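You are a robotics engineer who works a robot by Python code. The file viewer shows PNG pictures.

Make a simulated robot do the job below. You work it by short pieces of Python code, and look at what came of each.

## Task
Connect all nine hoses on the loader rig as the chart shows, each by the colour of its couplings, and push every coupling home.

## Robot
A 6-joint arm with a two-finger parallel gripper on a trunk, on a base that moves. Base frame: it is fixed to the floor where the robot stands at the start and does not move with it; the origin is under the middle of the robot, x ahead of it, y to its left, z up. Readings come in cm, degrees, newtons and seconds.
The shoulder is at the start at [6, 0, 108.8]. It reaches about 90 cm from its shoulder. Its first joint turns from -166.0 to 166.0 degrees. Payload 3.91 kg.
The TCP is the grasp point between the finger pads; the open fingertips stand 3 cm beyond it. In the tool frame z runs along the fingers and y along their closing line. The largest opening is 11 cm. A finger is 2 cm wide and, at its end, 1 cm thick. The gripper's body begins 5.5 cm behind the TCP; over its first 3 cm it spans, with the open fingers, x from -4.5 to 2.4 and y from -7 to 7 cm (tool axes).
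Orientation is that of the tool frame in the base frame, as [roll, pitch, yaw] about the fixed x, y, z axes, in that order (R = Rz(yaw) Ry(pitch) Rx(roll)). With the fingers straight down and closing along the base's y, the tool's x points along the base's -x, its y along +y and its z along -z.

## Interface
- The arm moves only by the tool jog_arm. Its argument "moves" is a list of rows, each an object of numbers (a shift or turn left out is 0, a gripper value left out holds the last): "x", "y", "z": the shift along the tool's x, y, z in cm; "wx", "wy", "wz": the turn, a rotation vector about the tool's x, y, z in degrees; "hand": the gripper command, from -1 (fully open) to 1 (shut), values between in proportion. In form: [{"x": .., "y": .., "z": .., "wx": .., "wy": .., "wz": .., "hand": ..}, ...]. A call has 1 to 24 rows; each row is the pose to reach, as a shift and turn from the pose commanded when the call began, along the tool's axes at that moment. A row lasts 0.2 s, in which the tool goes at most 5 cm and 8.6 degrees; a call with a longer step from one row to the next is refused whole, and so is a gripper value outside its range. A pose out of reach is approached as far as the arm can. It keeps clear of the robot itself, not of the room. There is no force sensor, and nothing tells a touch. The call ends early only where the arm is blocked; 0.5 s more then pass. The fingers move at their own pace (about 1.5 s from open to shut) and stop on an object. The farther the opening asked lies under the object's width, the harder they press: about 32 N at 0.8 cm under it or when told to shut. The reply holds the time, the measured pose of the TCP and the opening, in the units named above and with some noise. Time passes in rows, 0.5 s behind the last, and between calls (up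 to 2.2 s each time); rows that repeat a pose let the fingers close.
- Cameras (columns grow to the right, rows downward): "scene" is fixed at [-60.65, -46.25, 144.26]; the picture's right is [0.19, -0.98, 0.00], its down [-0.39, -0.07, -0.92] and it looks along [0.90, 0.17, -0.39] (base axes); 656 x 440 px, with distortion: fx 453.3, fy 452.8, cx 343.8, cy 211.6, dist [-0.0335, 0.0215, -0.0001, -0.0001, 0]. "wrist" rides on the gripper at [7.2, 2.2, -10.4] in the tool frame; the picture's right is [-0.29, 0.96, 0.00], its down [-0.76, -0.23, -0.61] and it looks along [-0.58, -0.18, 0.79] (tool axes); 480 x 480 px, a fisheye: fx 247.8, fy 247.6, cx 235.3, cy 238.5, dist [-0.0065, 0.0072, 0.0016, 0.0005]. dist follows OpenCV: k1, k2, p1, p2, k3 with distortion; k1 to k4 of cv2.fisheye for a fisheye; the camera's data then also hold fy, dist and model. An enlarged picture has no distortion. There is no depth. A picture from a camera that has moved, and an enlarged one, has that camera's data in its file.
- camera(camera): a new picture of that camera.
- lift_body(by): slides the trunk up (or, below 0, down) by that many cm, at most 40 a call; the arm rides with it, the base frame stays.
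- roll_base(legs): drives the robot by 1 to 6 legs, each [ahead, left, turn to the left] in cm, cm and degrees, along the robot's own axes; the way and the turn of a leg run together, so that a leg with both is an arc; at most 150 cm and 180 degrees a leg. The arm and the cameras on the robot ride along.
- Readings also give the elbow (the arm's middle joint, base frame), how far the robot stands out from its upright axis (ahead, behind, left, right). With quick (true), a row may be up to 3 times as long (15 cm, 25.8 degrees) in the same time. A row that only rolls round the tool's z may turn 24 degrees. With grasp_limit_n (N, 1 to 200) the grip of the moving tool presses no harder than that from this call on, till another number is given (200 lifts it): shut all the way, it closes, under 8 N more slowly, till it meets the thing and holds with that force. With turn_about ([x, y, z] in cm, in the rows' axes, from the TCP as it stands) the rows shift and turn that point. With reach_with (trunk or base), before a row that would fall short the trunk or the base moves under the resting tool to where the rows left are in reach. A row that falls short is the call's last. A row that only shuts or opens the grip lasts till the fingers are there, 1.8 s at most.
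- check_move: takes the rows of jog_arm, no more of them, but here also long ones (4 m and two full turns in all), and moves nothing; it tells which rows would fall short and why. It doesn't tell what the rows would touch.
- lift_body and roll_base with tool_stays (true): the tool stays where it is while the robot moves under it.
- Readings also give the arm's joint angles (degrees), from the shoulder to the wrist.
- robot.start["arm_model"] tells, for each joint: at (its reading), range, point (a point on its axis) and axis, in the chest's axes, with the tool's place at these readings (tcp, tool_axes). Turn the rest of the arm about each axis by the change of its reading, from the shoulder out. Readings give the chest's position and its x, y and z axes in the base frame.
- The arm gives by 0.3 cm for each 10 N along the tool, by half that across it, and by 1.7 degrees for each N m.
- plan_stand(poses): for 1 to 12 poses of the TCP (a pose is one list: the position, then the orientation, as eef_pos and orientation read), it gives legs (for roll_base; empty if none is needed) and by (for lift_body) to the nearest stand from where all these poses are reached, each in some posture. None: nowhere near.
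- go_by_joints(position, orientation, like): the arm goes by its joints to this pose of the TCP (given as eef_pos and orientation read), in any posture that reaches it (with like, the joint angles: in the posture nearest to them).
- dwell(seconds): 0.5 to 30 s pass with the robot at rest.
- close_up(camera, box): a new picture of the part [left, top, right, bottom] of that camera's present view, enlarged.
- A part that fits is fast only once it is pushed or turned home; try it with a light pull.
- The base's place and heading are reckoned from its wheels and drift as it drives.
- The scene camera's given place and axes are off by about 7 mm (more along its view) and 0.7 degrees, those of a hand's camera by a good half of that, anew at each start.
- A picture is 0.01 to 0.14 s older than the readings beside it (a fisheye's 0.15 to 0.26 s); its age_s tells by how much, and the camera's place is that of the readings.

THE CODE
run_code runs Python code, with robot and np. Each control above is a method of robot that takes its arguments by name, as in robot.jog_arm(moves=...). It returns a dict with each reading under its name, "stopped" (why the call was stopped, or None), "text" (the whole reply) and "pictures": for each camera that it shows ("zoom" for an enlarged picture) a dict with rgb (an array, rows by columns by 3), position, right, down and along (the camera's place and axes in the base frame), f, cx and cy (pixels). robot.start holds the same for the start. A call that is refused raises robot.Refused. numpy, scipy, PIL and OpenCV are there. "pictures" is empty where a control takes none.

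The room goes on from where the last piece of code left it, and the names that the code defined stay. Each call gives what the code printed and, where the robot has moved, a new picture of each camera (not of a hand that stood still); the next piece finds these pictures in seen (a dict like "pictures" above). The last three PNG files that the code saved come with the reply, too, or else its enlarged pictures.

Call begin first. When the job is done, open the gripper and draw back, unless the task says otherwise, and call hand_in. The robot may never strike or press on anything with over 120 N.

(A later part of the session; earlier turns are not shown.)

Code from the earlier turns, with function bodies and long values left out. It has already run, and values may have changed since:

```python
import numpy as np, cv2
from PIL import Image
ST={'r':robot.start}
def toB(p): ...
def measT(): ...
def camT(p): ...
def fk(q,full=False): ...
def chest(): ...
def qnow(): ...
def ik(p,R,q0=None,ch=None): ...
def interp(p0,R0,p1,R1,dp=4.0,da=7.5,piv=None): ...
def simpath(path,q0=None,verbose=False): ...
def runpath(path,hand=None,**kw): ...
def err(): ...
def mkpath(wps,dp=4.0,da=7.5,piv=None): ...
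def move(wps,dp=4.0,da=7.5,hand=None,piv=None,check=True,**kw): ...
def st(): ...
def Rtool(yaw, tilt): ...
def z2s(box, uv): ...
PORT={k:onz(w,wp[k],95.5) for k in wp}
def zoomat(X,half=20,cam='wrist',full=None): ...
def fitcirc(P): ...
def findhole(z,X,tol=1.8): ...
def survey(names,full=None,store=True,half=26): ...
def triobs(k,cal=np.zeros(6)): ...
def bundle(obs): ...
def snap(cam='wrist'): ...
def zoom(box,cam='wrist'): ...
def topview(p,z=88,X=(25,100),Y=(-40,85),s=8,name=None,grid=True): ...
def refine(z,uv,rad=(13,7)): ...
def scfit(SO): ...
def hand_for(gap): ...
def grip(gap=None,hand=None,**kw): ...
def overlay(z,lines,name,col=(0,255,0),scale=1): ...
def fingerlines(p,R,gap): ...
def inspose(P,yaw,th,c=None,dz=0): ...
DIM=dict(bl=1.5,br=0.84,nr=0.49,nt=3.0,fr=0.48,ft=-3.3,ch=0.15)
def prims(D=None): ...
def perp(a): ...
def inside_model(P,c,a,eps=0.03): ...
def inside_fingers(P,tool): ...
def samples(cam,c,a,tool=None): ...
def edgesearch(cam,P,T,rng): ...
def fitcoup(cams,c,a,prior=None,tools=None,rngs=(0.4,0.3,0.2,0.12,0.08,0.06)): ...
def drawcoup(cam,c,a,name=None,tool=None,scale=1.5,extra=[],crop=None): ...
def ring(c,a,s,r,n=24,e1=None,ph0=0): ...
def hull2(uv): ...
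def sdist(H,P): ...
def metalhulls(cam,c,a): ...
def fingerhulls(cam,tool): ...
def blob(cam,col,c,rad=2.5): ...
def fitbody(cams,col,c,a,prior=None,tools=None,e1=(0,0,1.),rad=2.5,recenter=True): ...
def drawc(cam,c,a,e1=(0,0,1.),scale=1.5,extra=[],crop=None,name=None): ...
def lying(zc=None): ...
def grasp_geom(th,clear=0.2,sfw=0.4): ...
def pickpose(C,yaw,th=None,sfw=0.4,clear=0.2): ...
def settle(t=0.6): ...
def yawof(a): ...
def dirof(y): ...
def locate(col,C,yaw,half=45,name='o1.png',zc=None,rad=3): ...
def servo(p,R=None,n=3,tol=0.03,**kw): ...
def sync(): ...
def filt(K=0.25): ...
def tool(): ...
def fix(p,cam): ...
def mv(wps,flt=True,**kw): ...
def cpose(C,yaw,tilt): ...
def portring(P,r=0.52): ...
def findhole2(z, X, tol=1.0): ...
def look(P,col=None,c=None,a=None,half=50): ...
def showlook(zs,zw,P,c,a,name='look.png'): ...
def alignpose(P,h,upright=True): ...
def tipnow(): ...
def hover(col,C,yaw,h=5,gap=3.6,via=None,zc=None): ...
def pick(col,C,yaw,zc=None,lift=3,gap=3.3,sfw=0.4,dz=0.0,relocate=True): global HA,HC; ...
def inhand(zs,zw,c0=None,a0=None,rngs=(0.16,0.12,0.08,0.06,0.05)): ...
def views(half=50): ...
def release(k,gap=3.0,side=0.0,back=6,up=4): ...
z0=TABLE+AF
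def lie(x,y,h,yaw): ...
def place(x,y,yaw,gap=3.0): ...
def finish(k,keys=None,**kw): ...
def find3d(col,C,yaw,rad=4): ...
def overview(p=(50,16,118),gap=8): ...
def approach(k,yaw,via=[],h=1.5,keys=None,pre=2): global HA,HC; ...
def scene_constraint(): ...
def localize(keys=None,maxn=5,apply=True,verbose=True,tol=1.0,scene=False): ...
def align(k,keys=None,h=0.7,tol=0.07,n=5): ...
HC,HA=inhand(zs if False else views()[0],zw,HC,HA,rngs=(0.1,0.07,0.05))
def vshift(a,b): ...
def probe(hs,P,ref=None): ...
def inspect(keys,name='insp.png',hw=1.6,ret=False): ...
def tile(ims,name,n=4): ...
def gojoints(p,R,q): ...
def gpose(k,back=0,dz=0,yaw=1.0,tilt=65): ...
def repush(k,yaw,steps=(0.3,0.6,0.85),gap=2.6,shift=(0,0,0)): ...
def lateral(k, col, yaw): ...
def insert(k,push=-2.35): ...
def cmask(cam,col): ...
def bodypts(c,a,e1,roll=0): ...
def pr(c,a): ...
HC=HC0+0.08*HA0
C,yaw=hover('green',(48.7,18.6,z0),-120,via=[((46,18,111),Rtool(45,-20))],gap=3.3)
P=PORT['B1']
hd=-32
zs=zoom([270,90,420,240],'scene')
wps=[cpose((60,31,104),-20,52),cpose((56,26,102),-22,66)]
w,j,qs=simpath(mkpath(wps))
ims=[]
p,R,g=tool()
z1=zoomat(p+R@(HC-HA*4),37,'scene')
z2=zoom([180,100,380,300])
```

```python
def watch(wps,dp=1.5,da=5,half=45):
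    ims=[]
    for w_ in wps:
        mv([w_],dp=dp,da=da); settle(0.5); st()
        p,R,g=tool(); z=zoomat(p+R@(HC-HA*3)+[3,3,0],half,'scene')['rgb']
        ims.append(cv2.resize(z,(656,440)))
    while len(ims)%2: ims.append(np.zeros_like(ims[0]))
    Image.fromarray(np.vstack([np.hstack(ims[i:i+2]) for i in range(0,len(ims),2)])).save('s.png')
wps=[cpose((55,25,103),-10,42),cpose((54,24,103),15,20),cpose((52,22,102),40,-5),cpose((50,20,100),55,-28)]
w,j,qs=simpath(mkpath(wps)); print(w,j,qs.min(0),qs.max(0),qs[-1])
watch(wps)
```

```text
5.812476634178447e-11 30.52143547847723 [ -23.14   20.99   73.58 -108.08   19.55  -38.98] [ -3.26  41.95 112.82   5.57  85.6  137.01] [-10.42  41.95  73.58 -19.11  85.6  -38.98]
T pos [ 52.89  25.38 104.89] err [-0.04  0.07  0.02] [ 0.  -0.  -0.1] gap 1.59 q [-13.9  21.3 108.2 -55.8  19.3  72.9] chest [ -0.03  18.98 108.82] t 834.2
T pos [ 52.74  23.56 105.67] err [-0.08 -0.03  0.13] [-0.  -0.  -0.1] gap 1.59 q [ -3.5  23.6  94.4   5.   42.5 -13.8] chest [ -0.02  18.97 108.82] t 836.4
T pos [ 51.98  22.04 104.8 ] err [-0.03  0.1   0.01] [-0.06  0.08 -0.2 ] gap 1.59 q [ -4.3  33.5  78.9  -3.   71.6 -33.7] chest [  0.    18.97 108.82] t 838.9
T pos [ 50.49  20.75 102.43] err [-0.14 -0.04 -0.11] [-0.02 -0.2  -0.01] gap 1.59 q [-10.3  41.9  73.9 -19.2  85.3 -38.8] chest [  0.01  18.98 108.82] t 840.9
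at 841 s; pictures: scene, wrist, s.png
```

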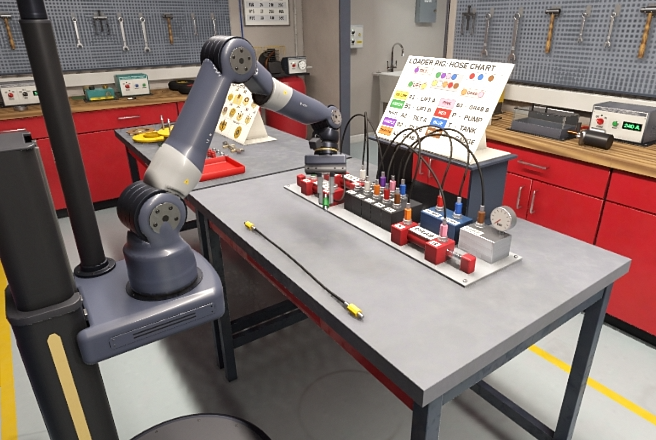

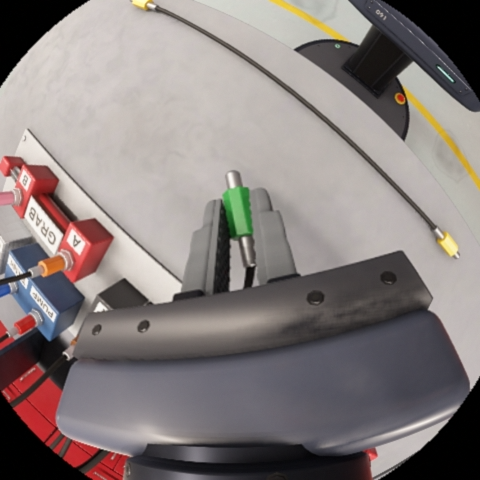

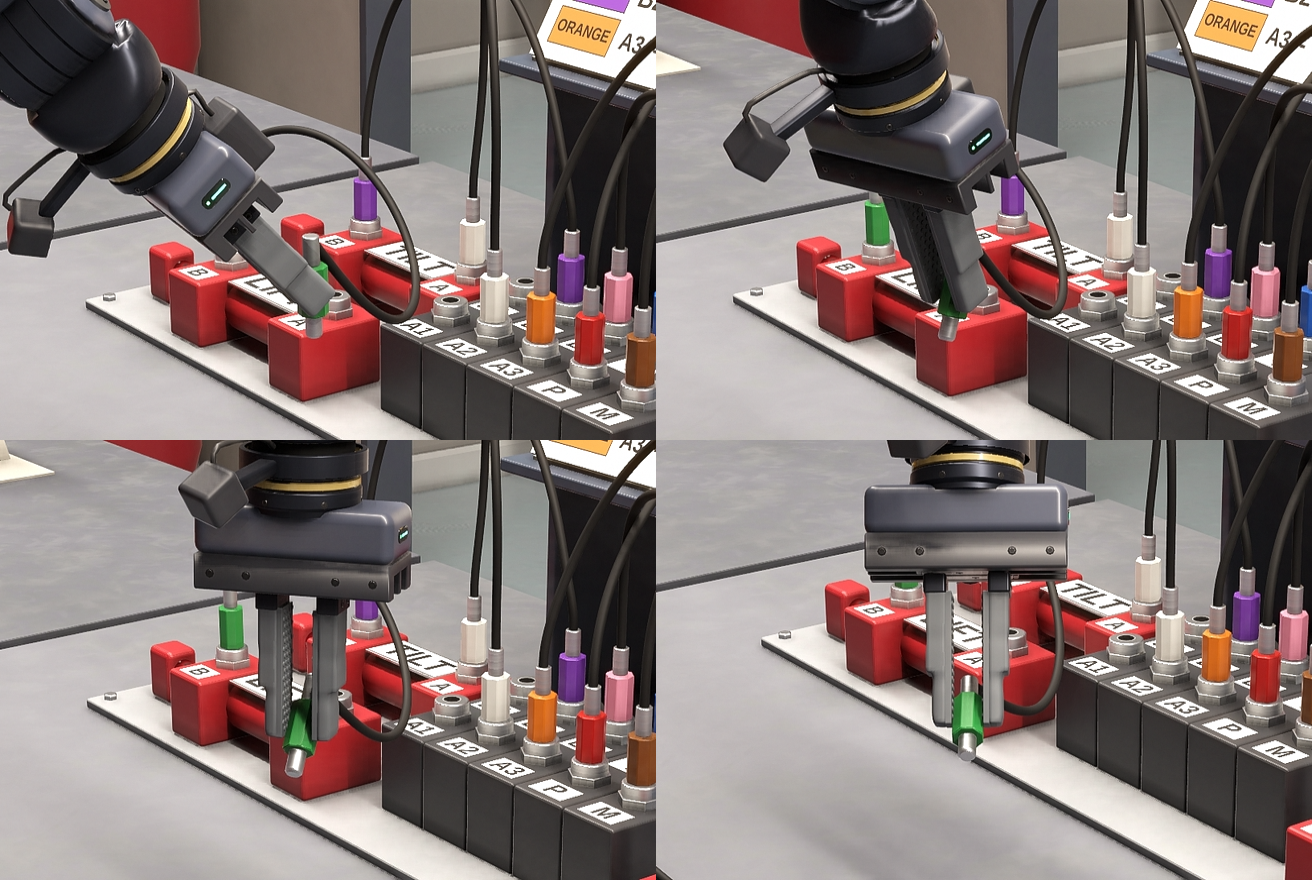

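```python
mv([lie(48.5,17.5,5,-120),lie(47.5,15.5,1.5,-120)],dp=1.5,da=5); settle(0.5); st()
z1=zoom([300,105,420,225],'scene')['rgb']; z2=zoom([370,115,490,250],'scene')['rgb']
print(z1.shape,z2.shape)
a=zoom([325,105,425,205],'scene')['rgb']; b=zoom([370,120,500,240],'scene')['rgb']
Image.fromarray(cv2.resize(a,None,fx=2,fy=2,interpolation=cv2.INTER_CUBIC)).save('a.png')
Image.fromarray(cv2.resize(b,None,fx=2,fy=2,interpolation=cv2.INTER_CUBIC)).save('b.png')
p,R,g=tool(); Image.fromarray(zoomat(p+R@(HC-HA*3),60)['rgb']).save('c.png')
```

```text
T pos [48.61 17.06 92.21] err [ 0.11 -0.08 -0.04] [0. 0. 0.] gap 1.59 q [-12.3  57.9  75.3 -34.2  86.3 -32.5] chest [  0.03  18.99 108.82] t 843.5
(444, 656, 3) (444, 656, 3)
at 844 s; pictures: scene, wrist, a.png, b.png, c.png
```

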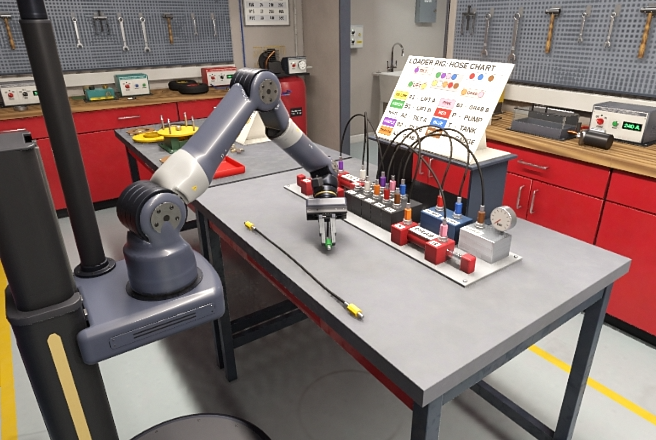

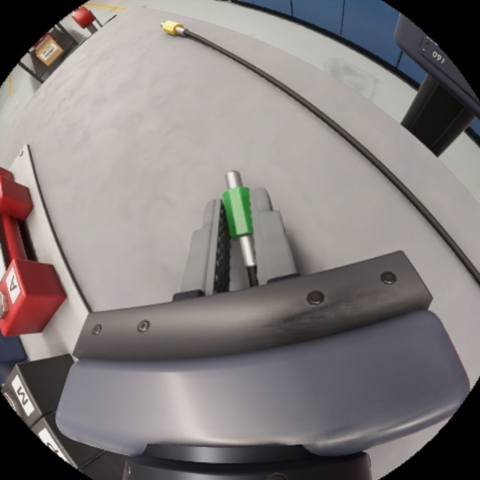

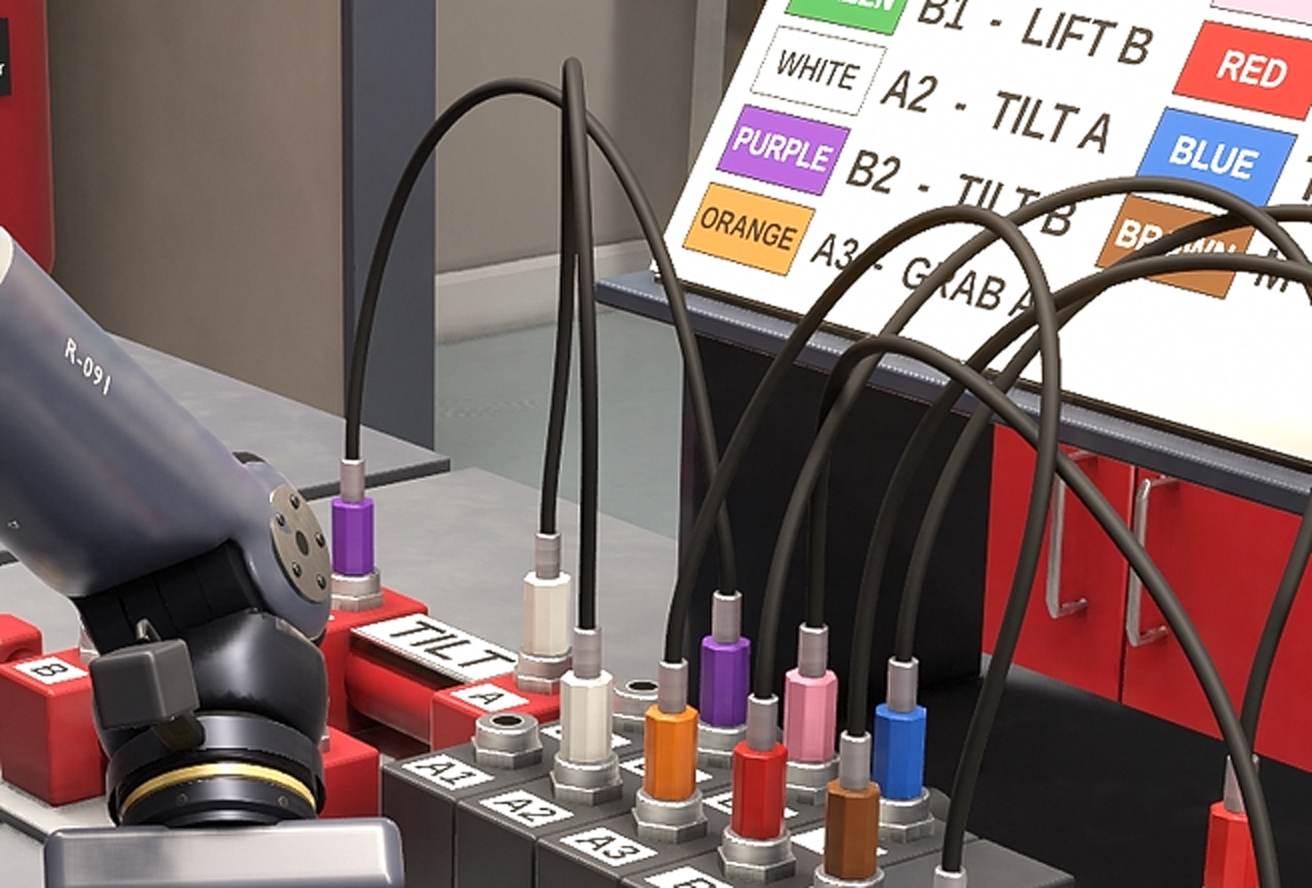

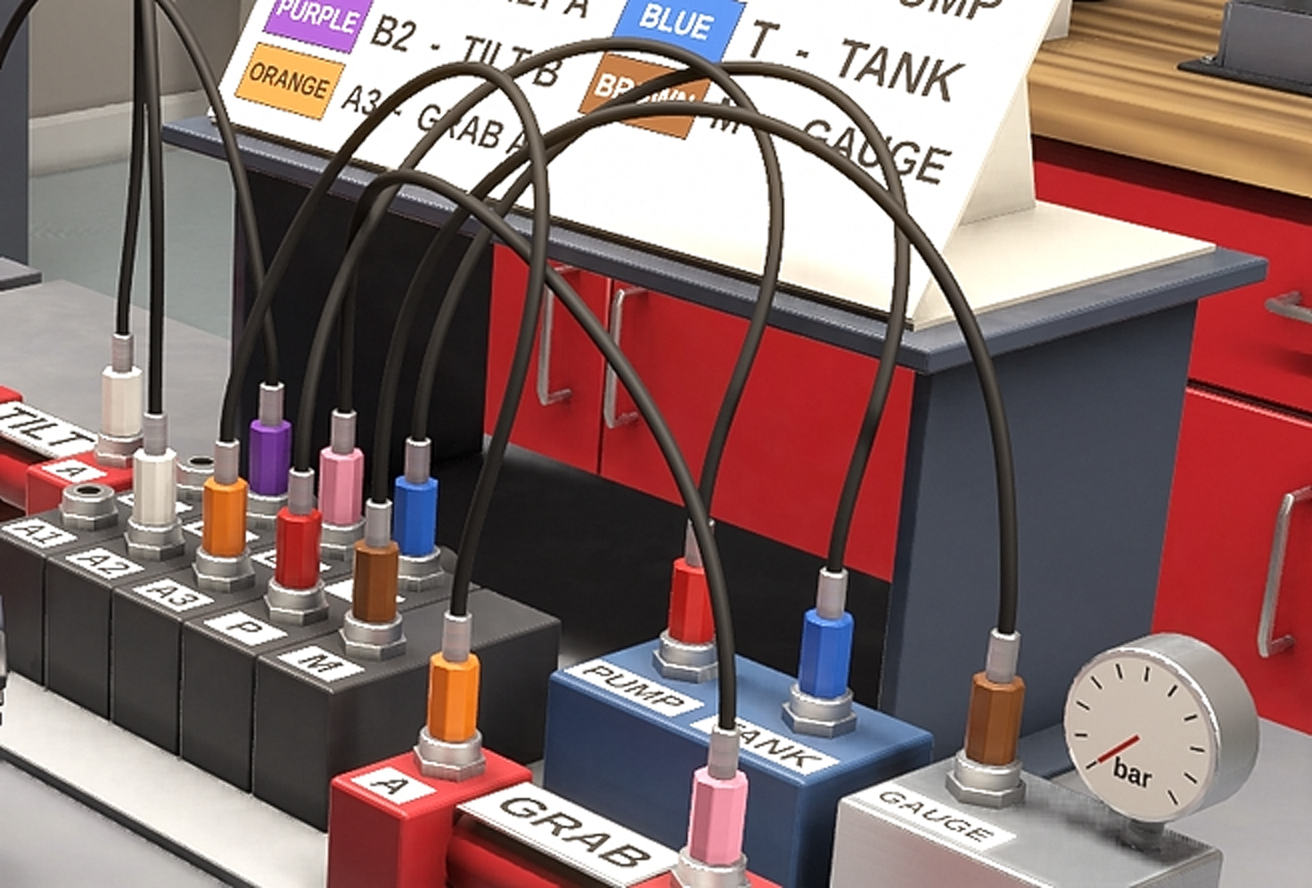

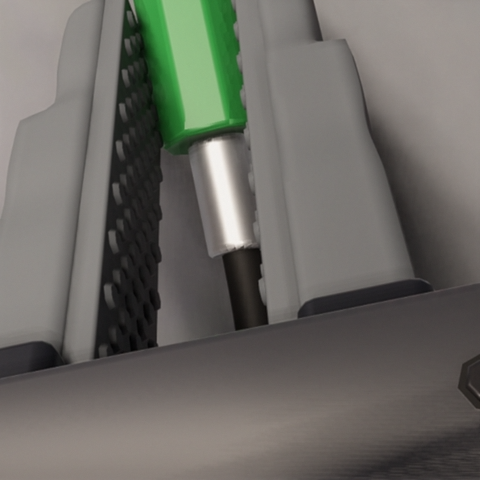

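```python
mv([lie(47.5,15.5,0.15,-120)],dp=0.7); settle(0.5)
p,R,g=tool(); Cg=p+R@HC
ims=[zoomat(Cg-dirof(-120)*1.5,55)['rgb']]
grip(3.6); settle(0.5); ims.append(zoomat(Cg-dirof(-120)*1.5,55)['rgb'])
settle(2); ims.append(zoomat(Cg-dirof(-120)*1.5,55)['rgb'])
Image.fromarray(np.hstack(ims)).save('c.png')
mv([lie(47.5,15.5,8,-120),((44,14,110),Rtool(45,-15))],dp=2.5)
overview((44,22,116))
```

```text
T pos [ 44.02  22.09 115.88] err [ 0.02  0.06 -0.1 ] [ 0.1  0.1 -0. ] gap 8.02 q [-3.9 13.6 85.8  0.  80.8  4.5] chest [ -0.08  19.1  108.81] t 852.9
at 853 s; pictures: scene, wrist, c.png, top.png
```

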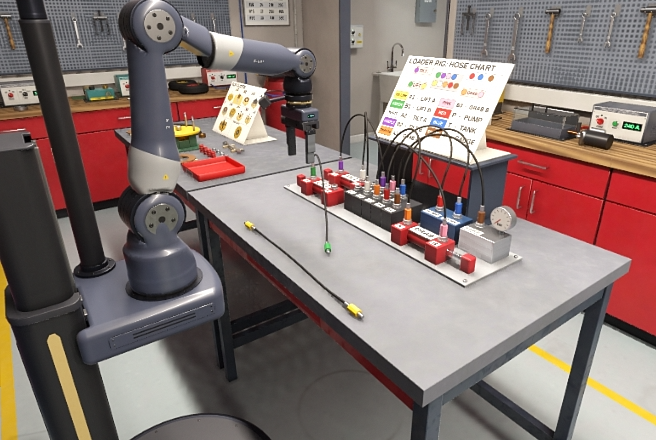

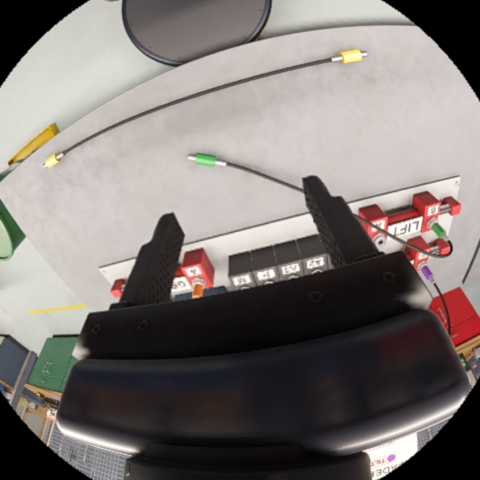

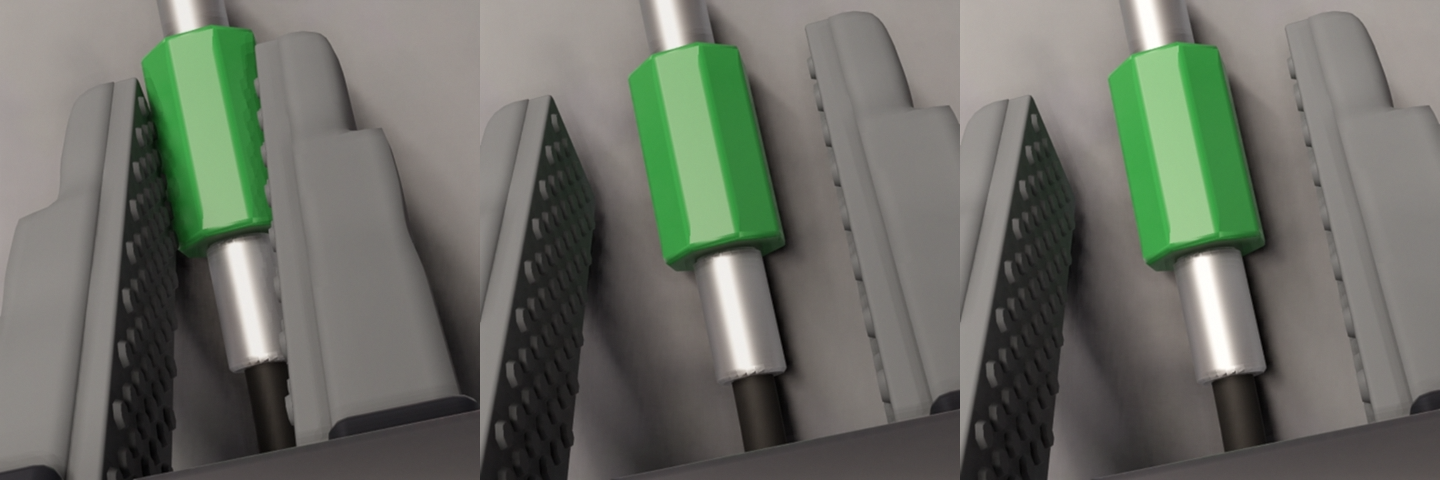

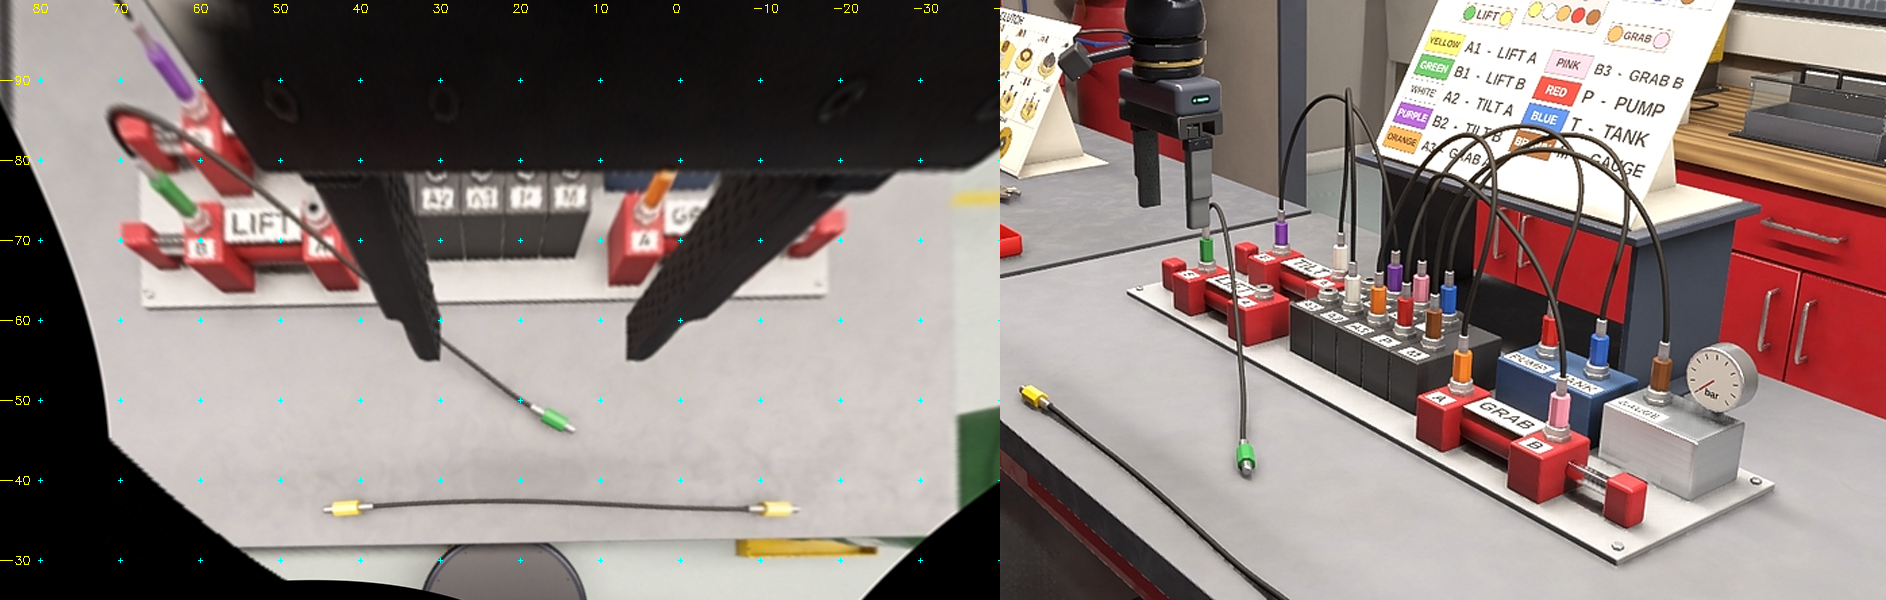

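```python
C,yaw=hover('green',(47.5,15.6,z0),-120,via=[((46,16,109),Rtool(45,-20))],gap=3.3)
pick('green',C,yaw,gap=3.1,lift=1.5)
def watch2(wps,dp=1.0,da=4):
    ims=[]
    for w_ in wps:
        mv([w_],dp=dp,da=da); settle(0.5)
        p,R,g=tool(); X=p+R@(HC-HA*3.3)
        a=cv2.resize(zoomat(X+[4,6,3],60,'scene')['rgb'],(656,440))[:,108:548]
        b=cv2.resize(zoomat(X,45)['rgb'],(440,440))
        ims.append(np.vstack([a,b]))
    Image.fromarray(np.hstack(ims)).save('s.png'); st()
watch2([cpose((48,16.5,91),60,-35),cpose((48.5,17.5,92),60,-15),cpose((49.5,19.5,93),60,5)])
```

```text
sim 0.0 6.8 [-12.64  59.83  74.81 -34.1   85.47 -31.34] [-13.44  15.68  73.69 -34.16  82.05 -39.76] [-1.85 59.83 85.05 -1.2  95.66 -2.32]
T pos [49.06 18.07 95.77] err [ 0.07 -0.06  0.01] [0. 0. 0.] gap 3.28 q [-13.3  54.8  73.7 -33.3  91.  -34.5] chest [  0.05  19.05 108.77] t 857.1
green at [47.5  15.85 88.76] yaw -119.4 [0.006]
green at [47.46 15.84 88.75] yaw -119.2 [0.013]
T pos [48.39 17.43 90.71] err [-0.01 -0.07 -0.04] [0. 0. 0.] gap 3.12 q [-13.1  59.7  75.3 -34.6  85.1 -31.3] chest [  0.06  19.04 108.77] t 859.7
gap 1.59
T pos [48.42 17.46 92.36] err [ 0.02 -0.03  0.08] [0. 0. 0.] gap 1.59 q [-13.   57.6  75.9 -34.3  85.9 -32.2] chest [  0.04  19.04 108.77] t 861.6
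T pos [49.31 19.06 95.55] err [ 0.    0.04 -0.14] [0. 0. 0.] gap 1.59 q [  2.9  35.5  95.1   6.4  46.7 -66.7] chest [  0.02  19.01 108.77] t 868.2
at 868 s; pictures: scene, wrist, o1.png, pick.png, s.png
```

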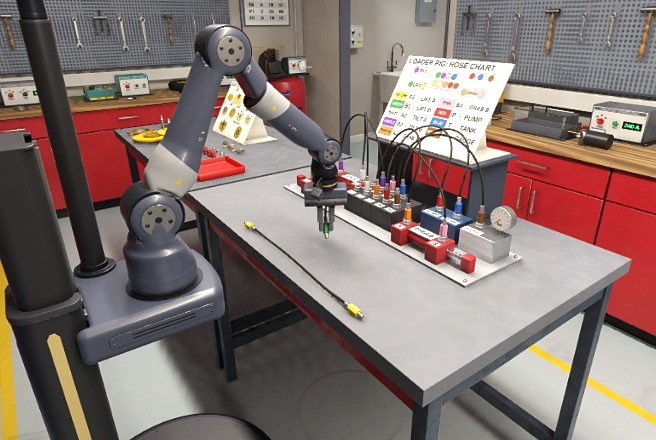

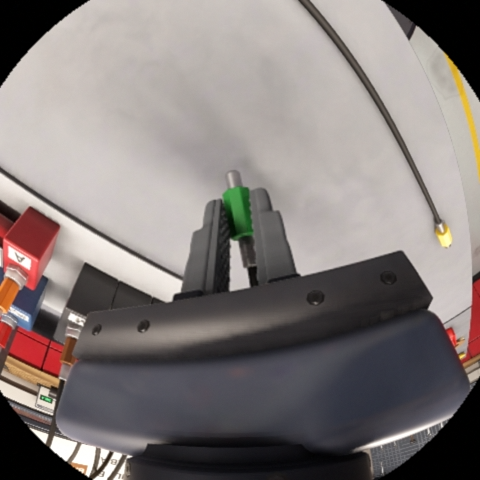

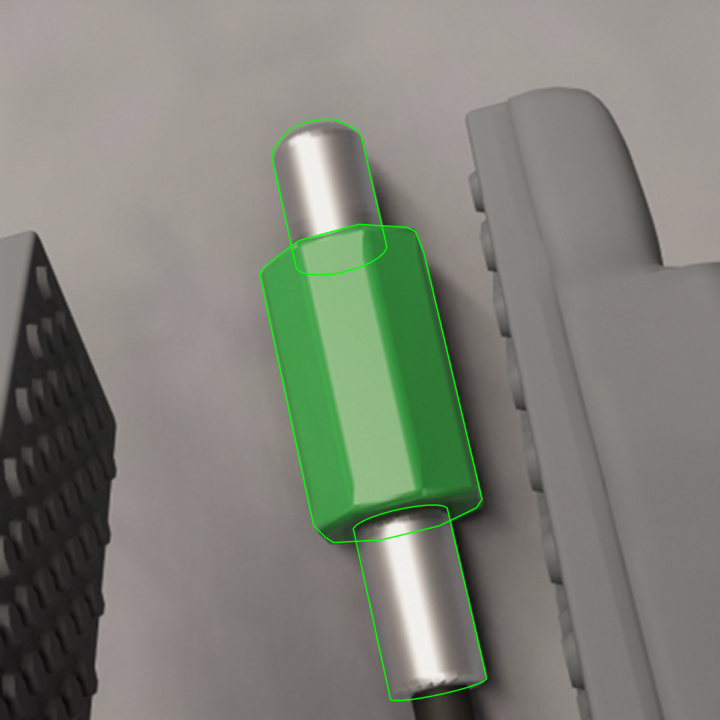

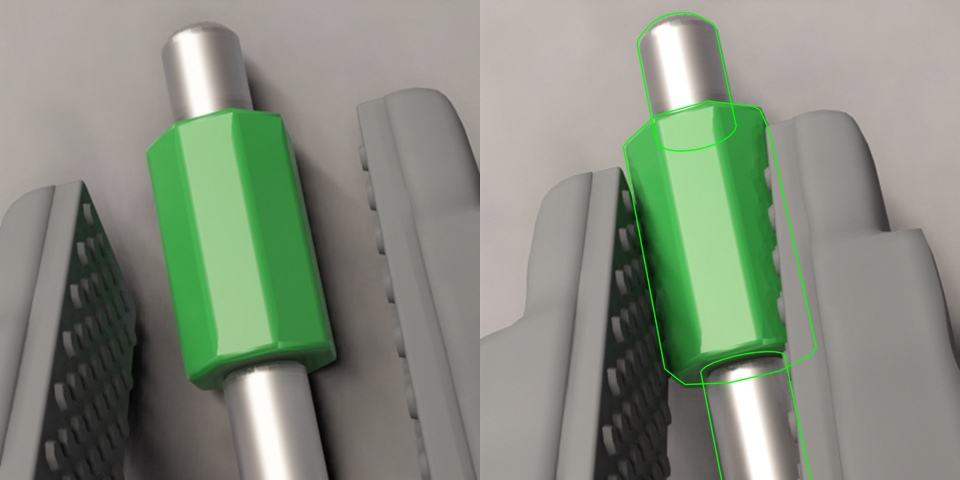

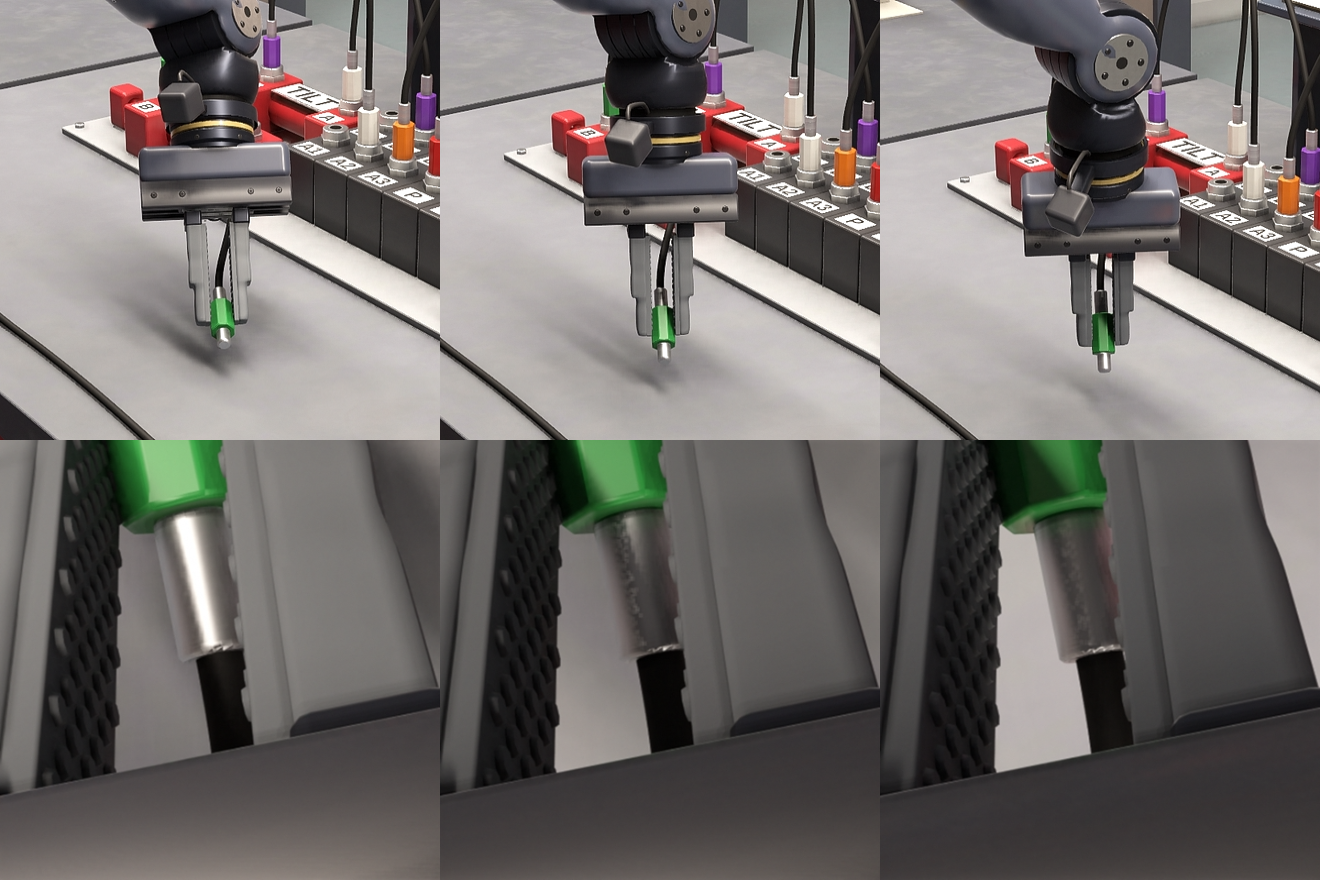

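```python
wps=[cpose((51,22,94),50,22),cpose((53,26,95),32,36),cpose((56,30,97),15,40)]
w,j,qs=simpath(mkpath(wps,1.0,4)); print(w,j,qs.min(0),qs.max(0),qs[-1])
watch2(wps)
```

```text
7.199645620876797e-11 18.98367915072322 [-10.69  30.27  96.13  10.47   3.05 -93.63] [  6.24  34.74 109.57  71.34  44.88 -55.03] [-10.69  30.39 107.75  52.15   3.05 -55.03]
T pos [54.16 29.32 98.88] err [ 0.05 -0.06 -0.04] [0. 0. 0.] gap 1.59 q [-10.2  30.6 107.7  61.4   3.4 -64.4] chest [ -0.07  19.07 108.78] t 874.4
at 874 s; pictures: scene, wrist, s.png
```

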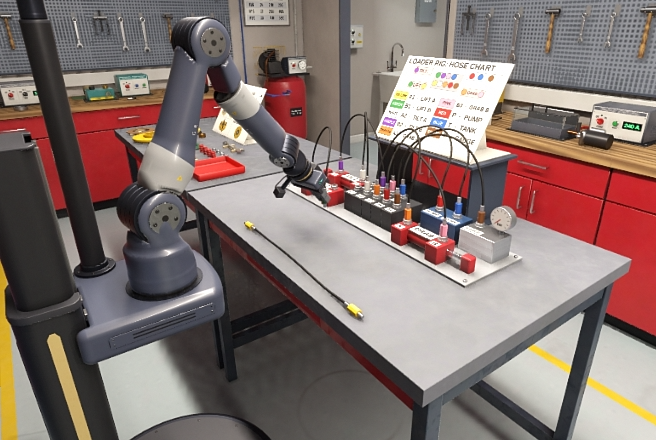

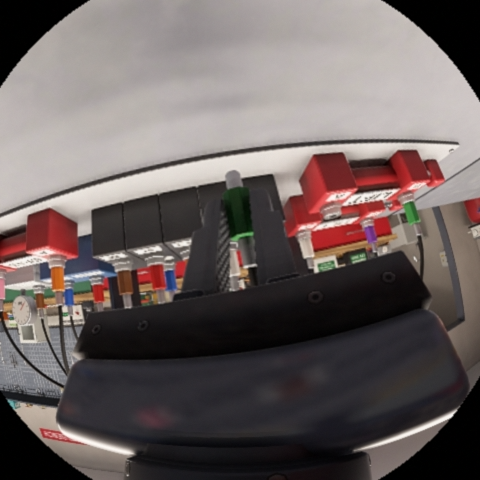

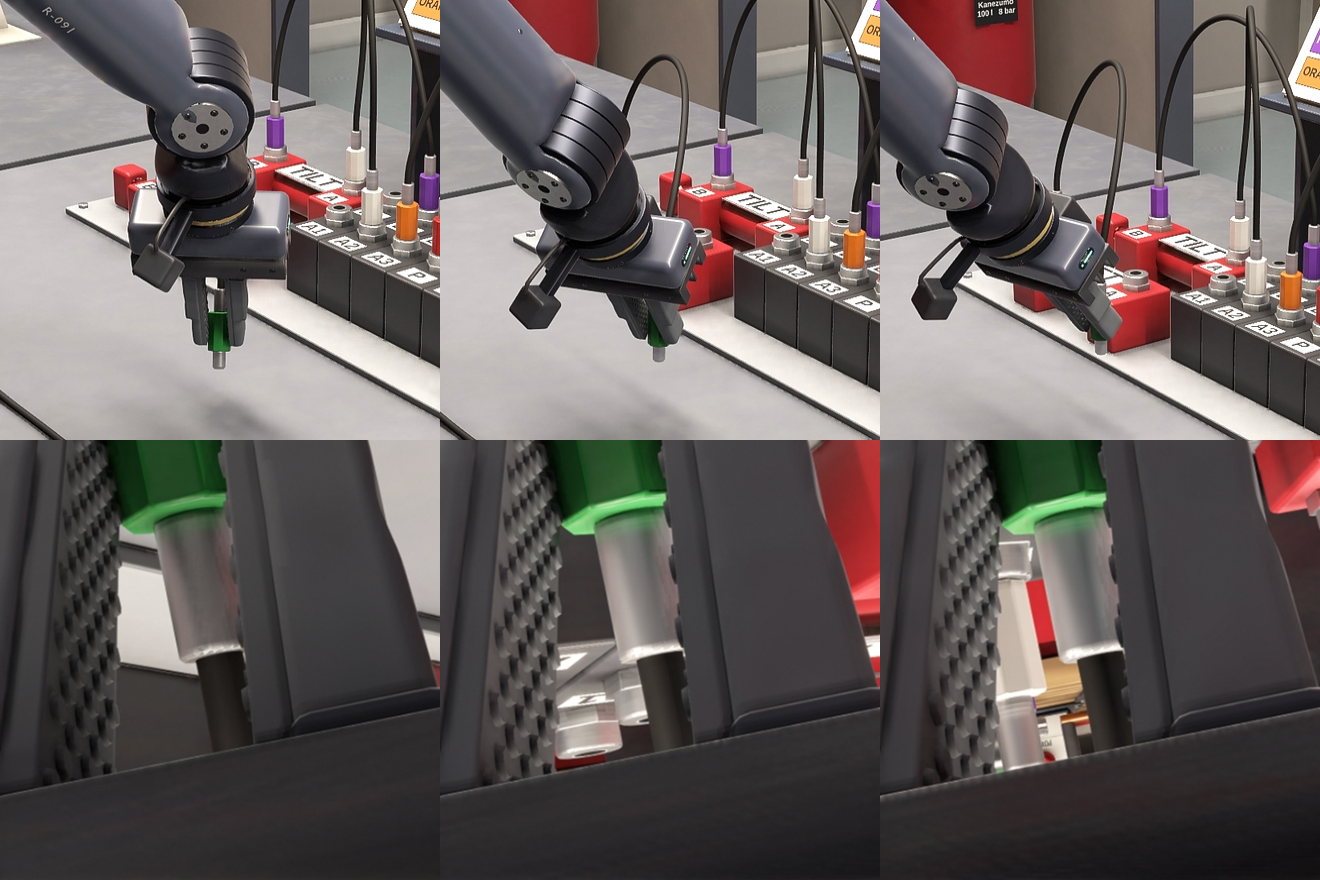

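```python
wps=[cpose((58,31,102),16,36),cpose((61,33.5,103),0,40),cpose((65,36.5,103),-16,40)]
w,j,qs=simpath(mkpath(wps,0.7,2)); print(w,j,qs.min(0),qs.max(0),qs[-1]); print(qs[:8])
watch2(wps,dp=0.7,da=2.5)
```

```text
5.1273308886174796e-11 24.393810723435443 [-25.37  27.03  77.63 -42.98   4.46 -40.01] [-10.53  39.64 106.74  37.23  39.06  70.37] [-25.37  39.64  77.63 -42.98  39.06  70.37]
[[-10.53  30.   106.74  37.23   4.46 -40.01]
 [-10.62  29.5  105.77  25.96   6.11 -28.77]
 [-10.71  29.04 104.78  19.66   7.87 -22.5 ]
 [-10.8   28.61 103.76  15.73   9.68 -18.6 ]
 [-10.88  28.22 102.72  13.07  11.51 -15.97]
 [-10.97  27.87 101.66  11.16  13.35 -14.1 ]
 [-11.05  27.55 100.57   9.73  15.18 -12.7 ]
 [-11.13  27.27  99.46   8.61  17.01 -11.62]]
T pos [ 63.11  36.97 105.04] err [0.05 0.   0.08] [0.03 0.1  0.  ] gap 1.59 q [-25.2  39.5  77.6 -42.3  39.   69.5] chest [  0.04  19.04 108.85] t 882.4
at 882 s; pictures: scene, wrist, s.png
```

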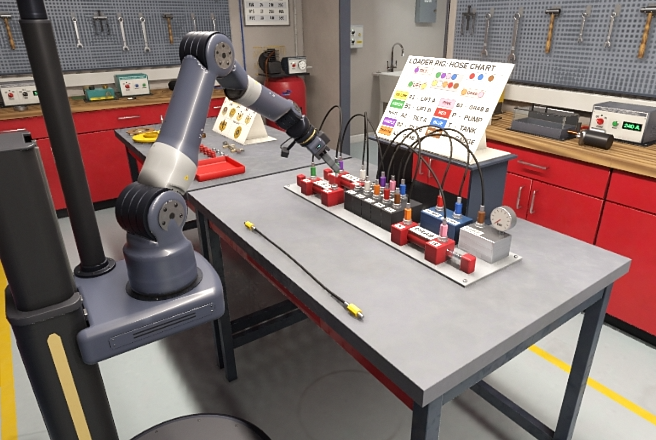

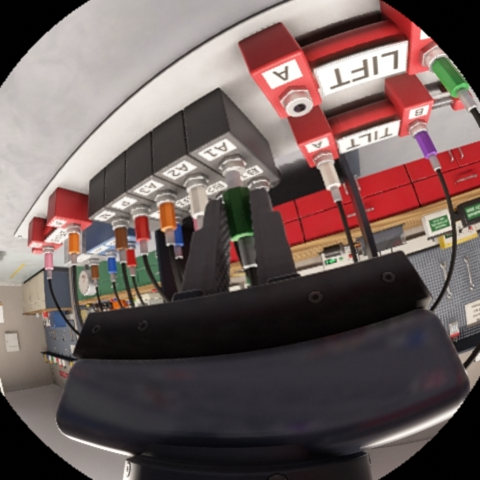

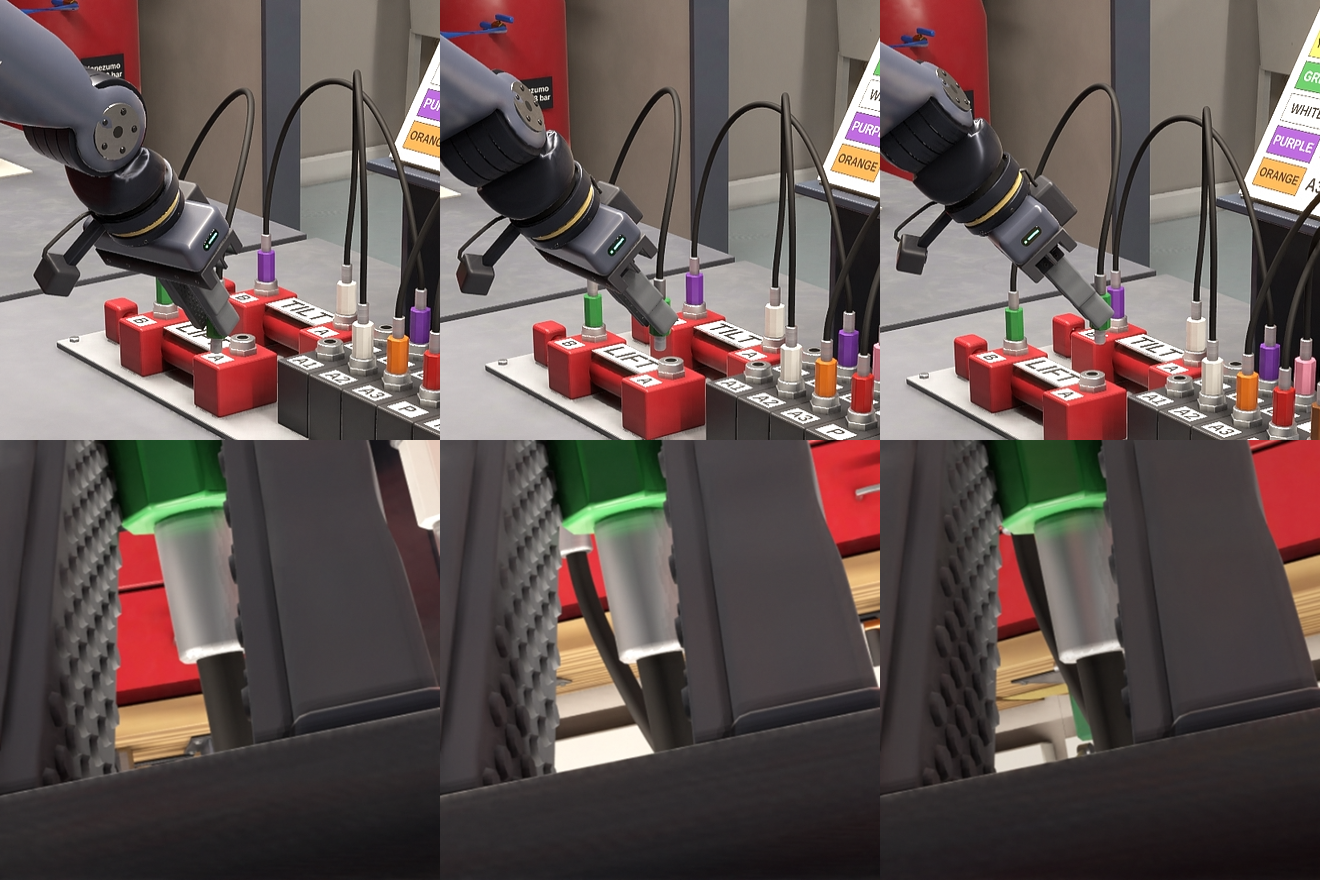

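```python
P=PORT['B1'];hd=-32
mv([cpose((68,38.5,102.3),-26,40),cpose(P+[0,0,4.9]-dirof(hd)*8,hd,40)],dp=0.8,da=2.5); settle(); localize(maxn=4); st()
zs,zw=views(); HC,HA=inhand(zs,zw,HC,HA); showlook(zs,zw,P,HC,HA)
Image.fromarray(zoom([280,90,420,230],'scene')['rgb']).save('s.png')
```

```text
localize [-0.15  0.02 -0.12] sd [0.06 0.05 0.07] [('LIFTA', 0.01, 0.55), ('A1', 0.01, 0.55)]
T pos [ 69.44  39.42 103.08] err [0.17 0.05 0.01] [0. 0. 0.] gap 1.59 q [-27.   54.4  54.2 -41.7  56.2  79.1] chest [  0.07  19.05 108.85] t 885.5
inhand [ 0.03  0.02 -0.14] pitch 49.2 side 0.2 [(38, 52), (42, 53)]
tip-port [-7.01  4.4   1.91] axis [-0.01  0.01 -1.  ]
at 885 s; pictures: scene, wrist, look.png, s.png
```

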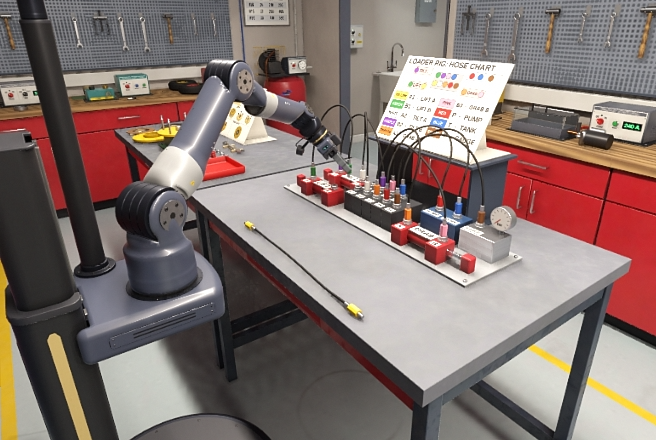

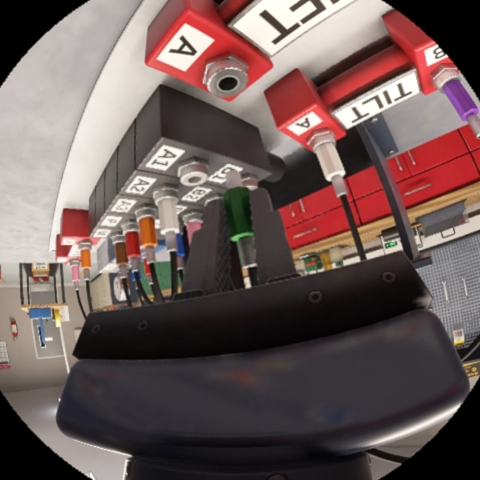

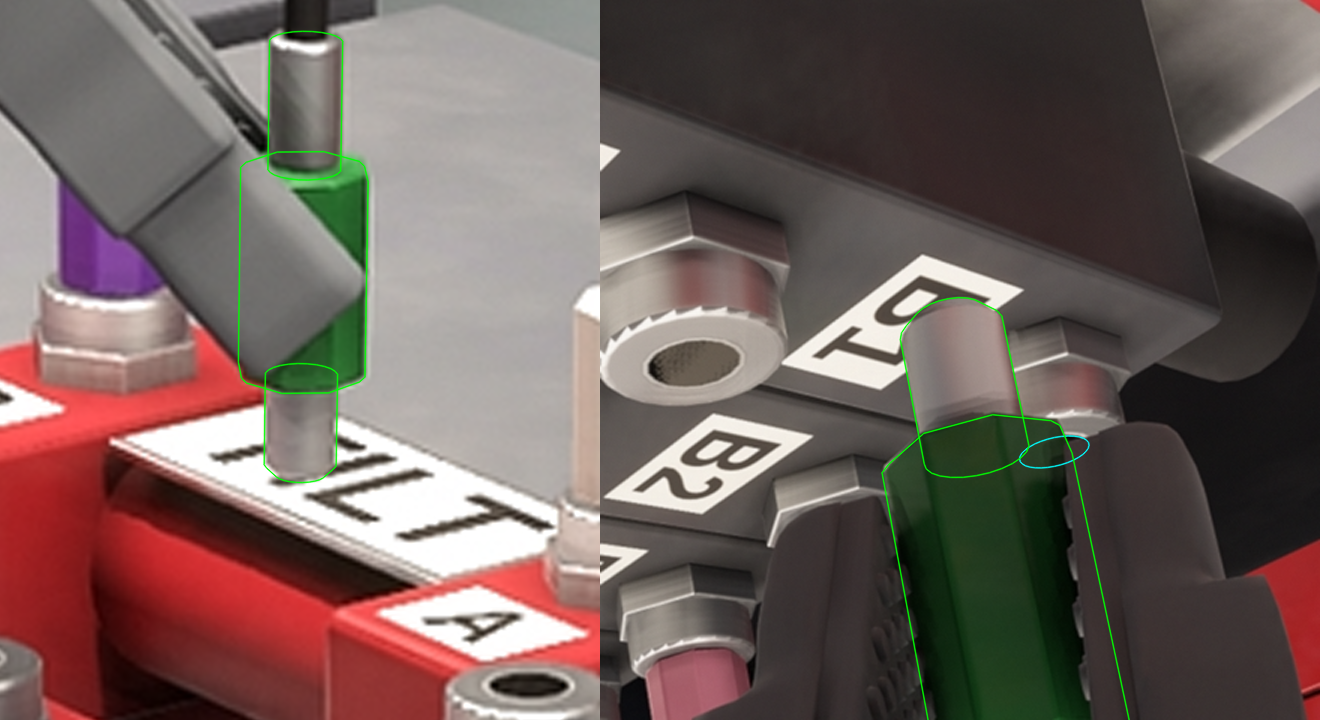

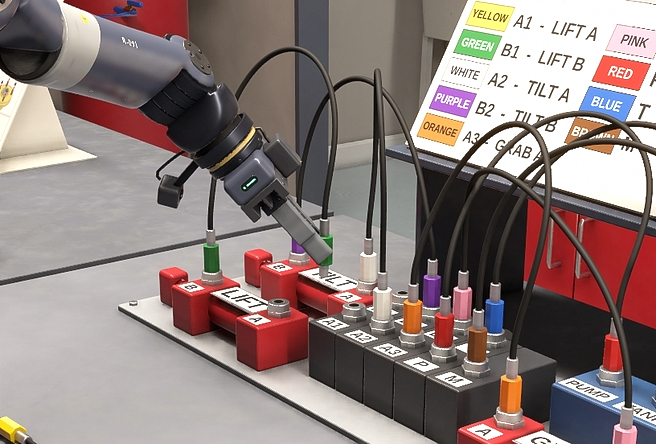

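```python
ims=[]
for d in (4,0):
    mv([cpose(P+[0,0,DIM['nt']+1.2]-dirof(hd)*d,hd,40)],dp=0.7,da=2.5); settle(); st()
    ims.append(zoom([290,95,410,215],'scene')['rgb'])
localize(maxn=4)
zs,zw=views(); showlook(zs,zw,P,HC,HA)
Image.fromarray(np.hstack(ims)).save('s.png')
```

```text
T pos [ 72.91  37.22 102.54] err [0.03 0.07 0.13] [0. 0. 0.] gap 1.59 q [-23.6  59.   46.5 -39.8  56.8  73.3] chest [  0.08  19.05 108.85] t 887.9
T pos [ 76.63  34.99 102.62] err [ 0.27 -0.01  0.19] [0. 0. 0.] gap 1.59 q [-20.6  63.5  37.5 -37.1  58.3  67.4] chest [  0.09  19.04 108.85] t 890.2
localize [0.13 0.07 0.1 ] sd [0.05 0.07 0.06] [('A1', 0.01, 0.54), ('B1', 0.01, 0.54)]
tip-port [0.19 0.1  1.35] axis [-0.01  0.01 -1.  ]
at 890 s; pictures: scene, wrist, look.png, s.png
```

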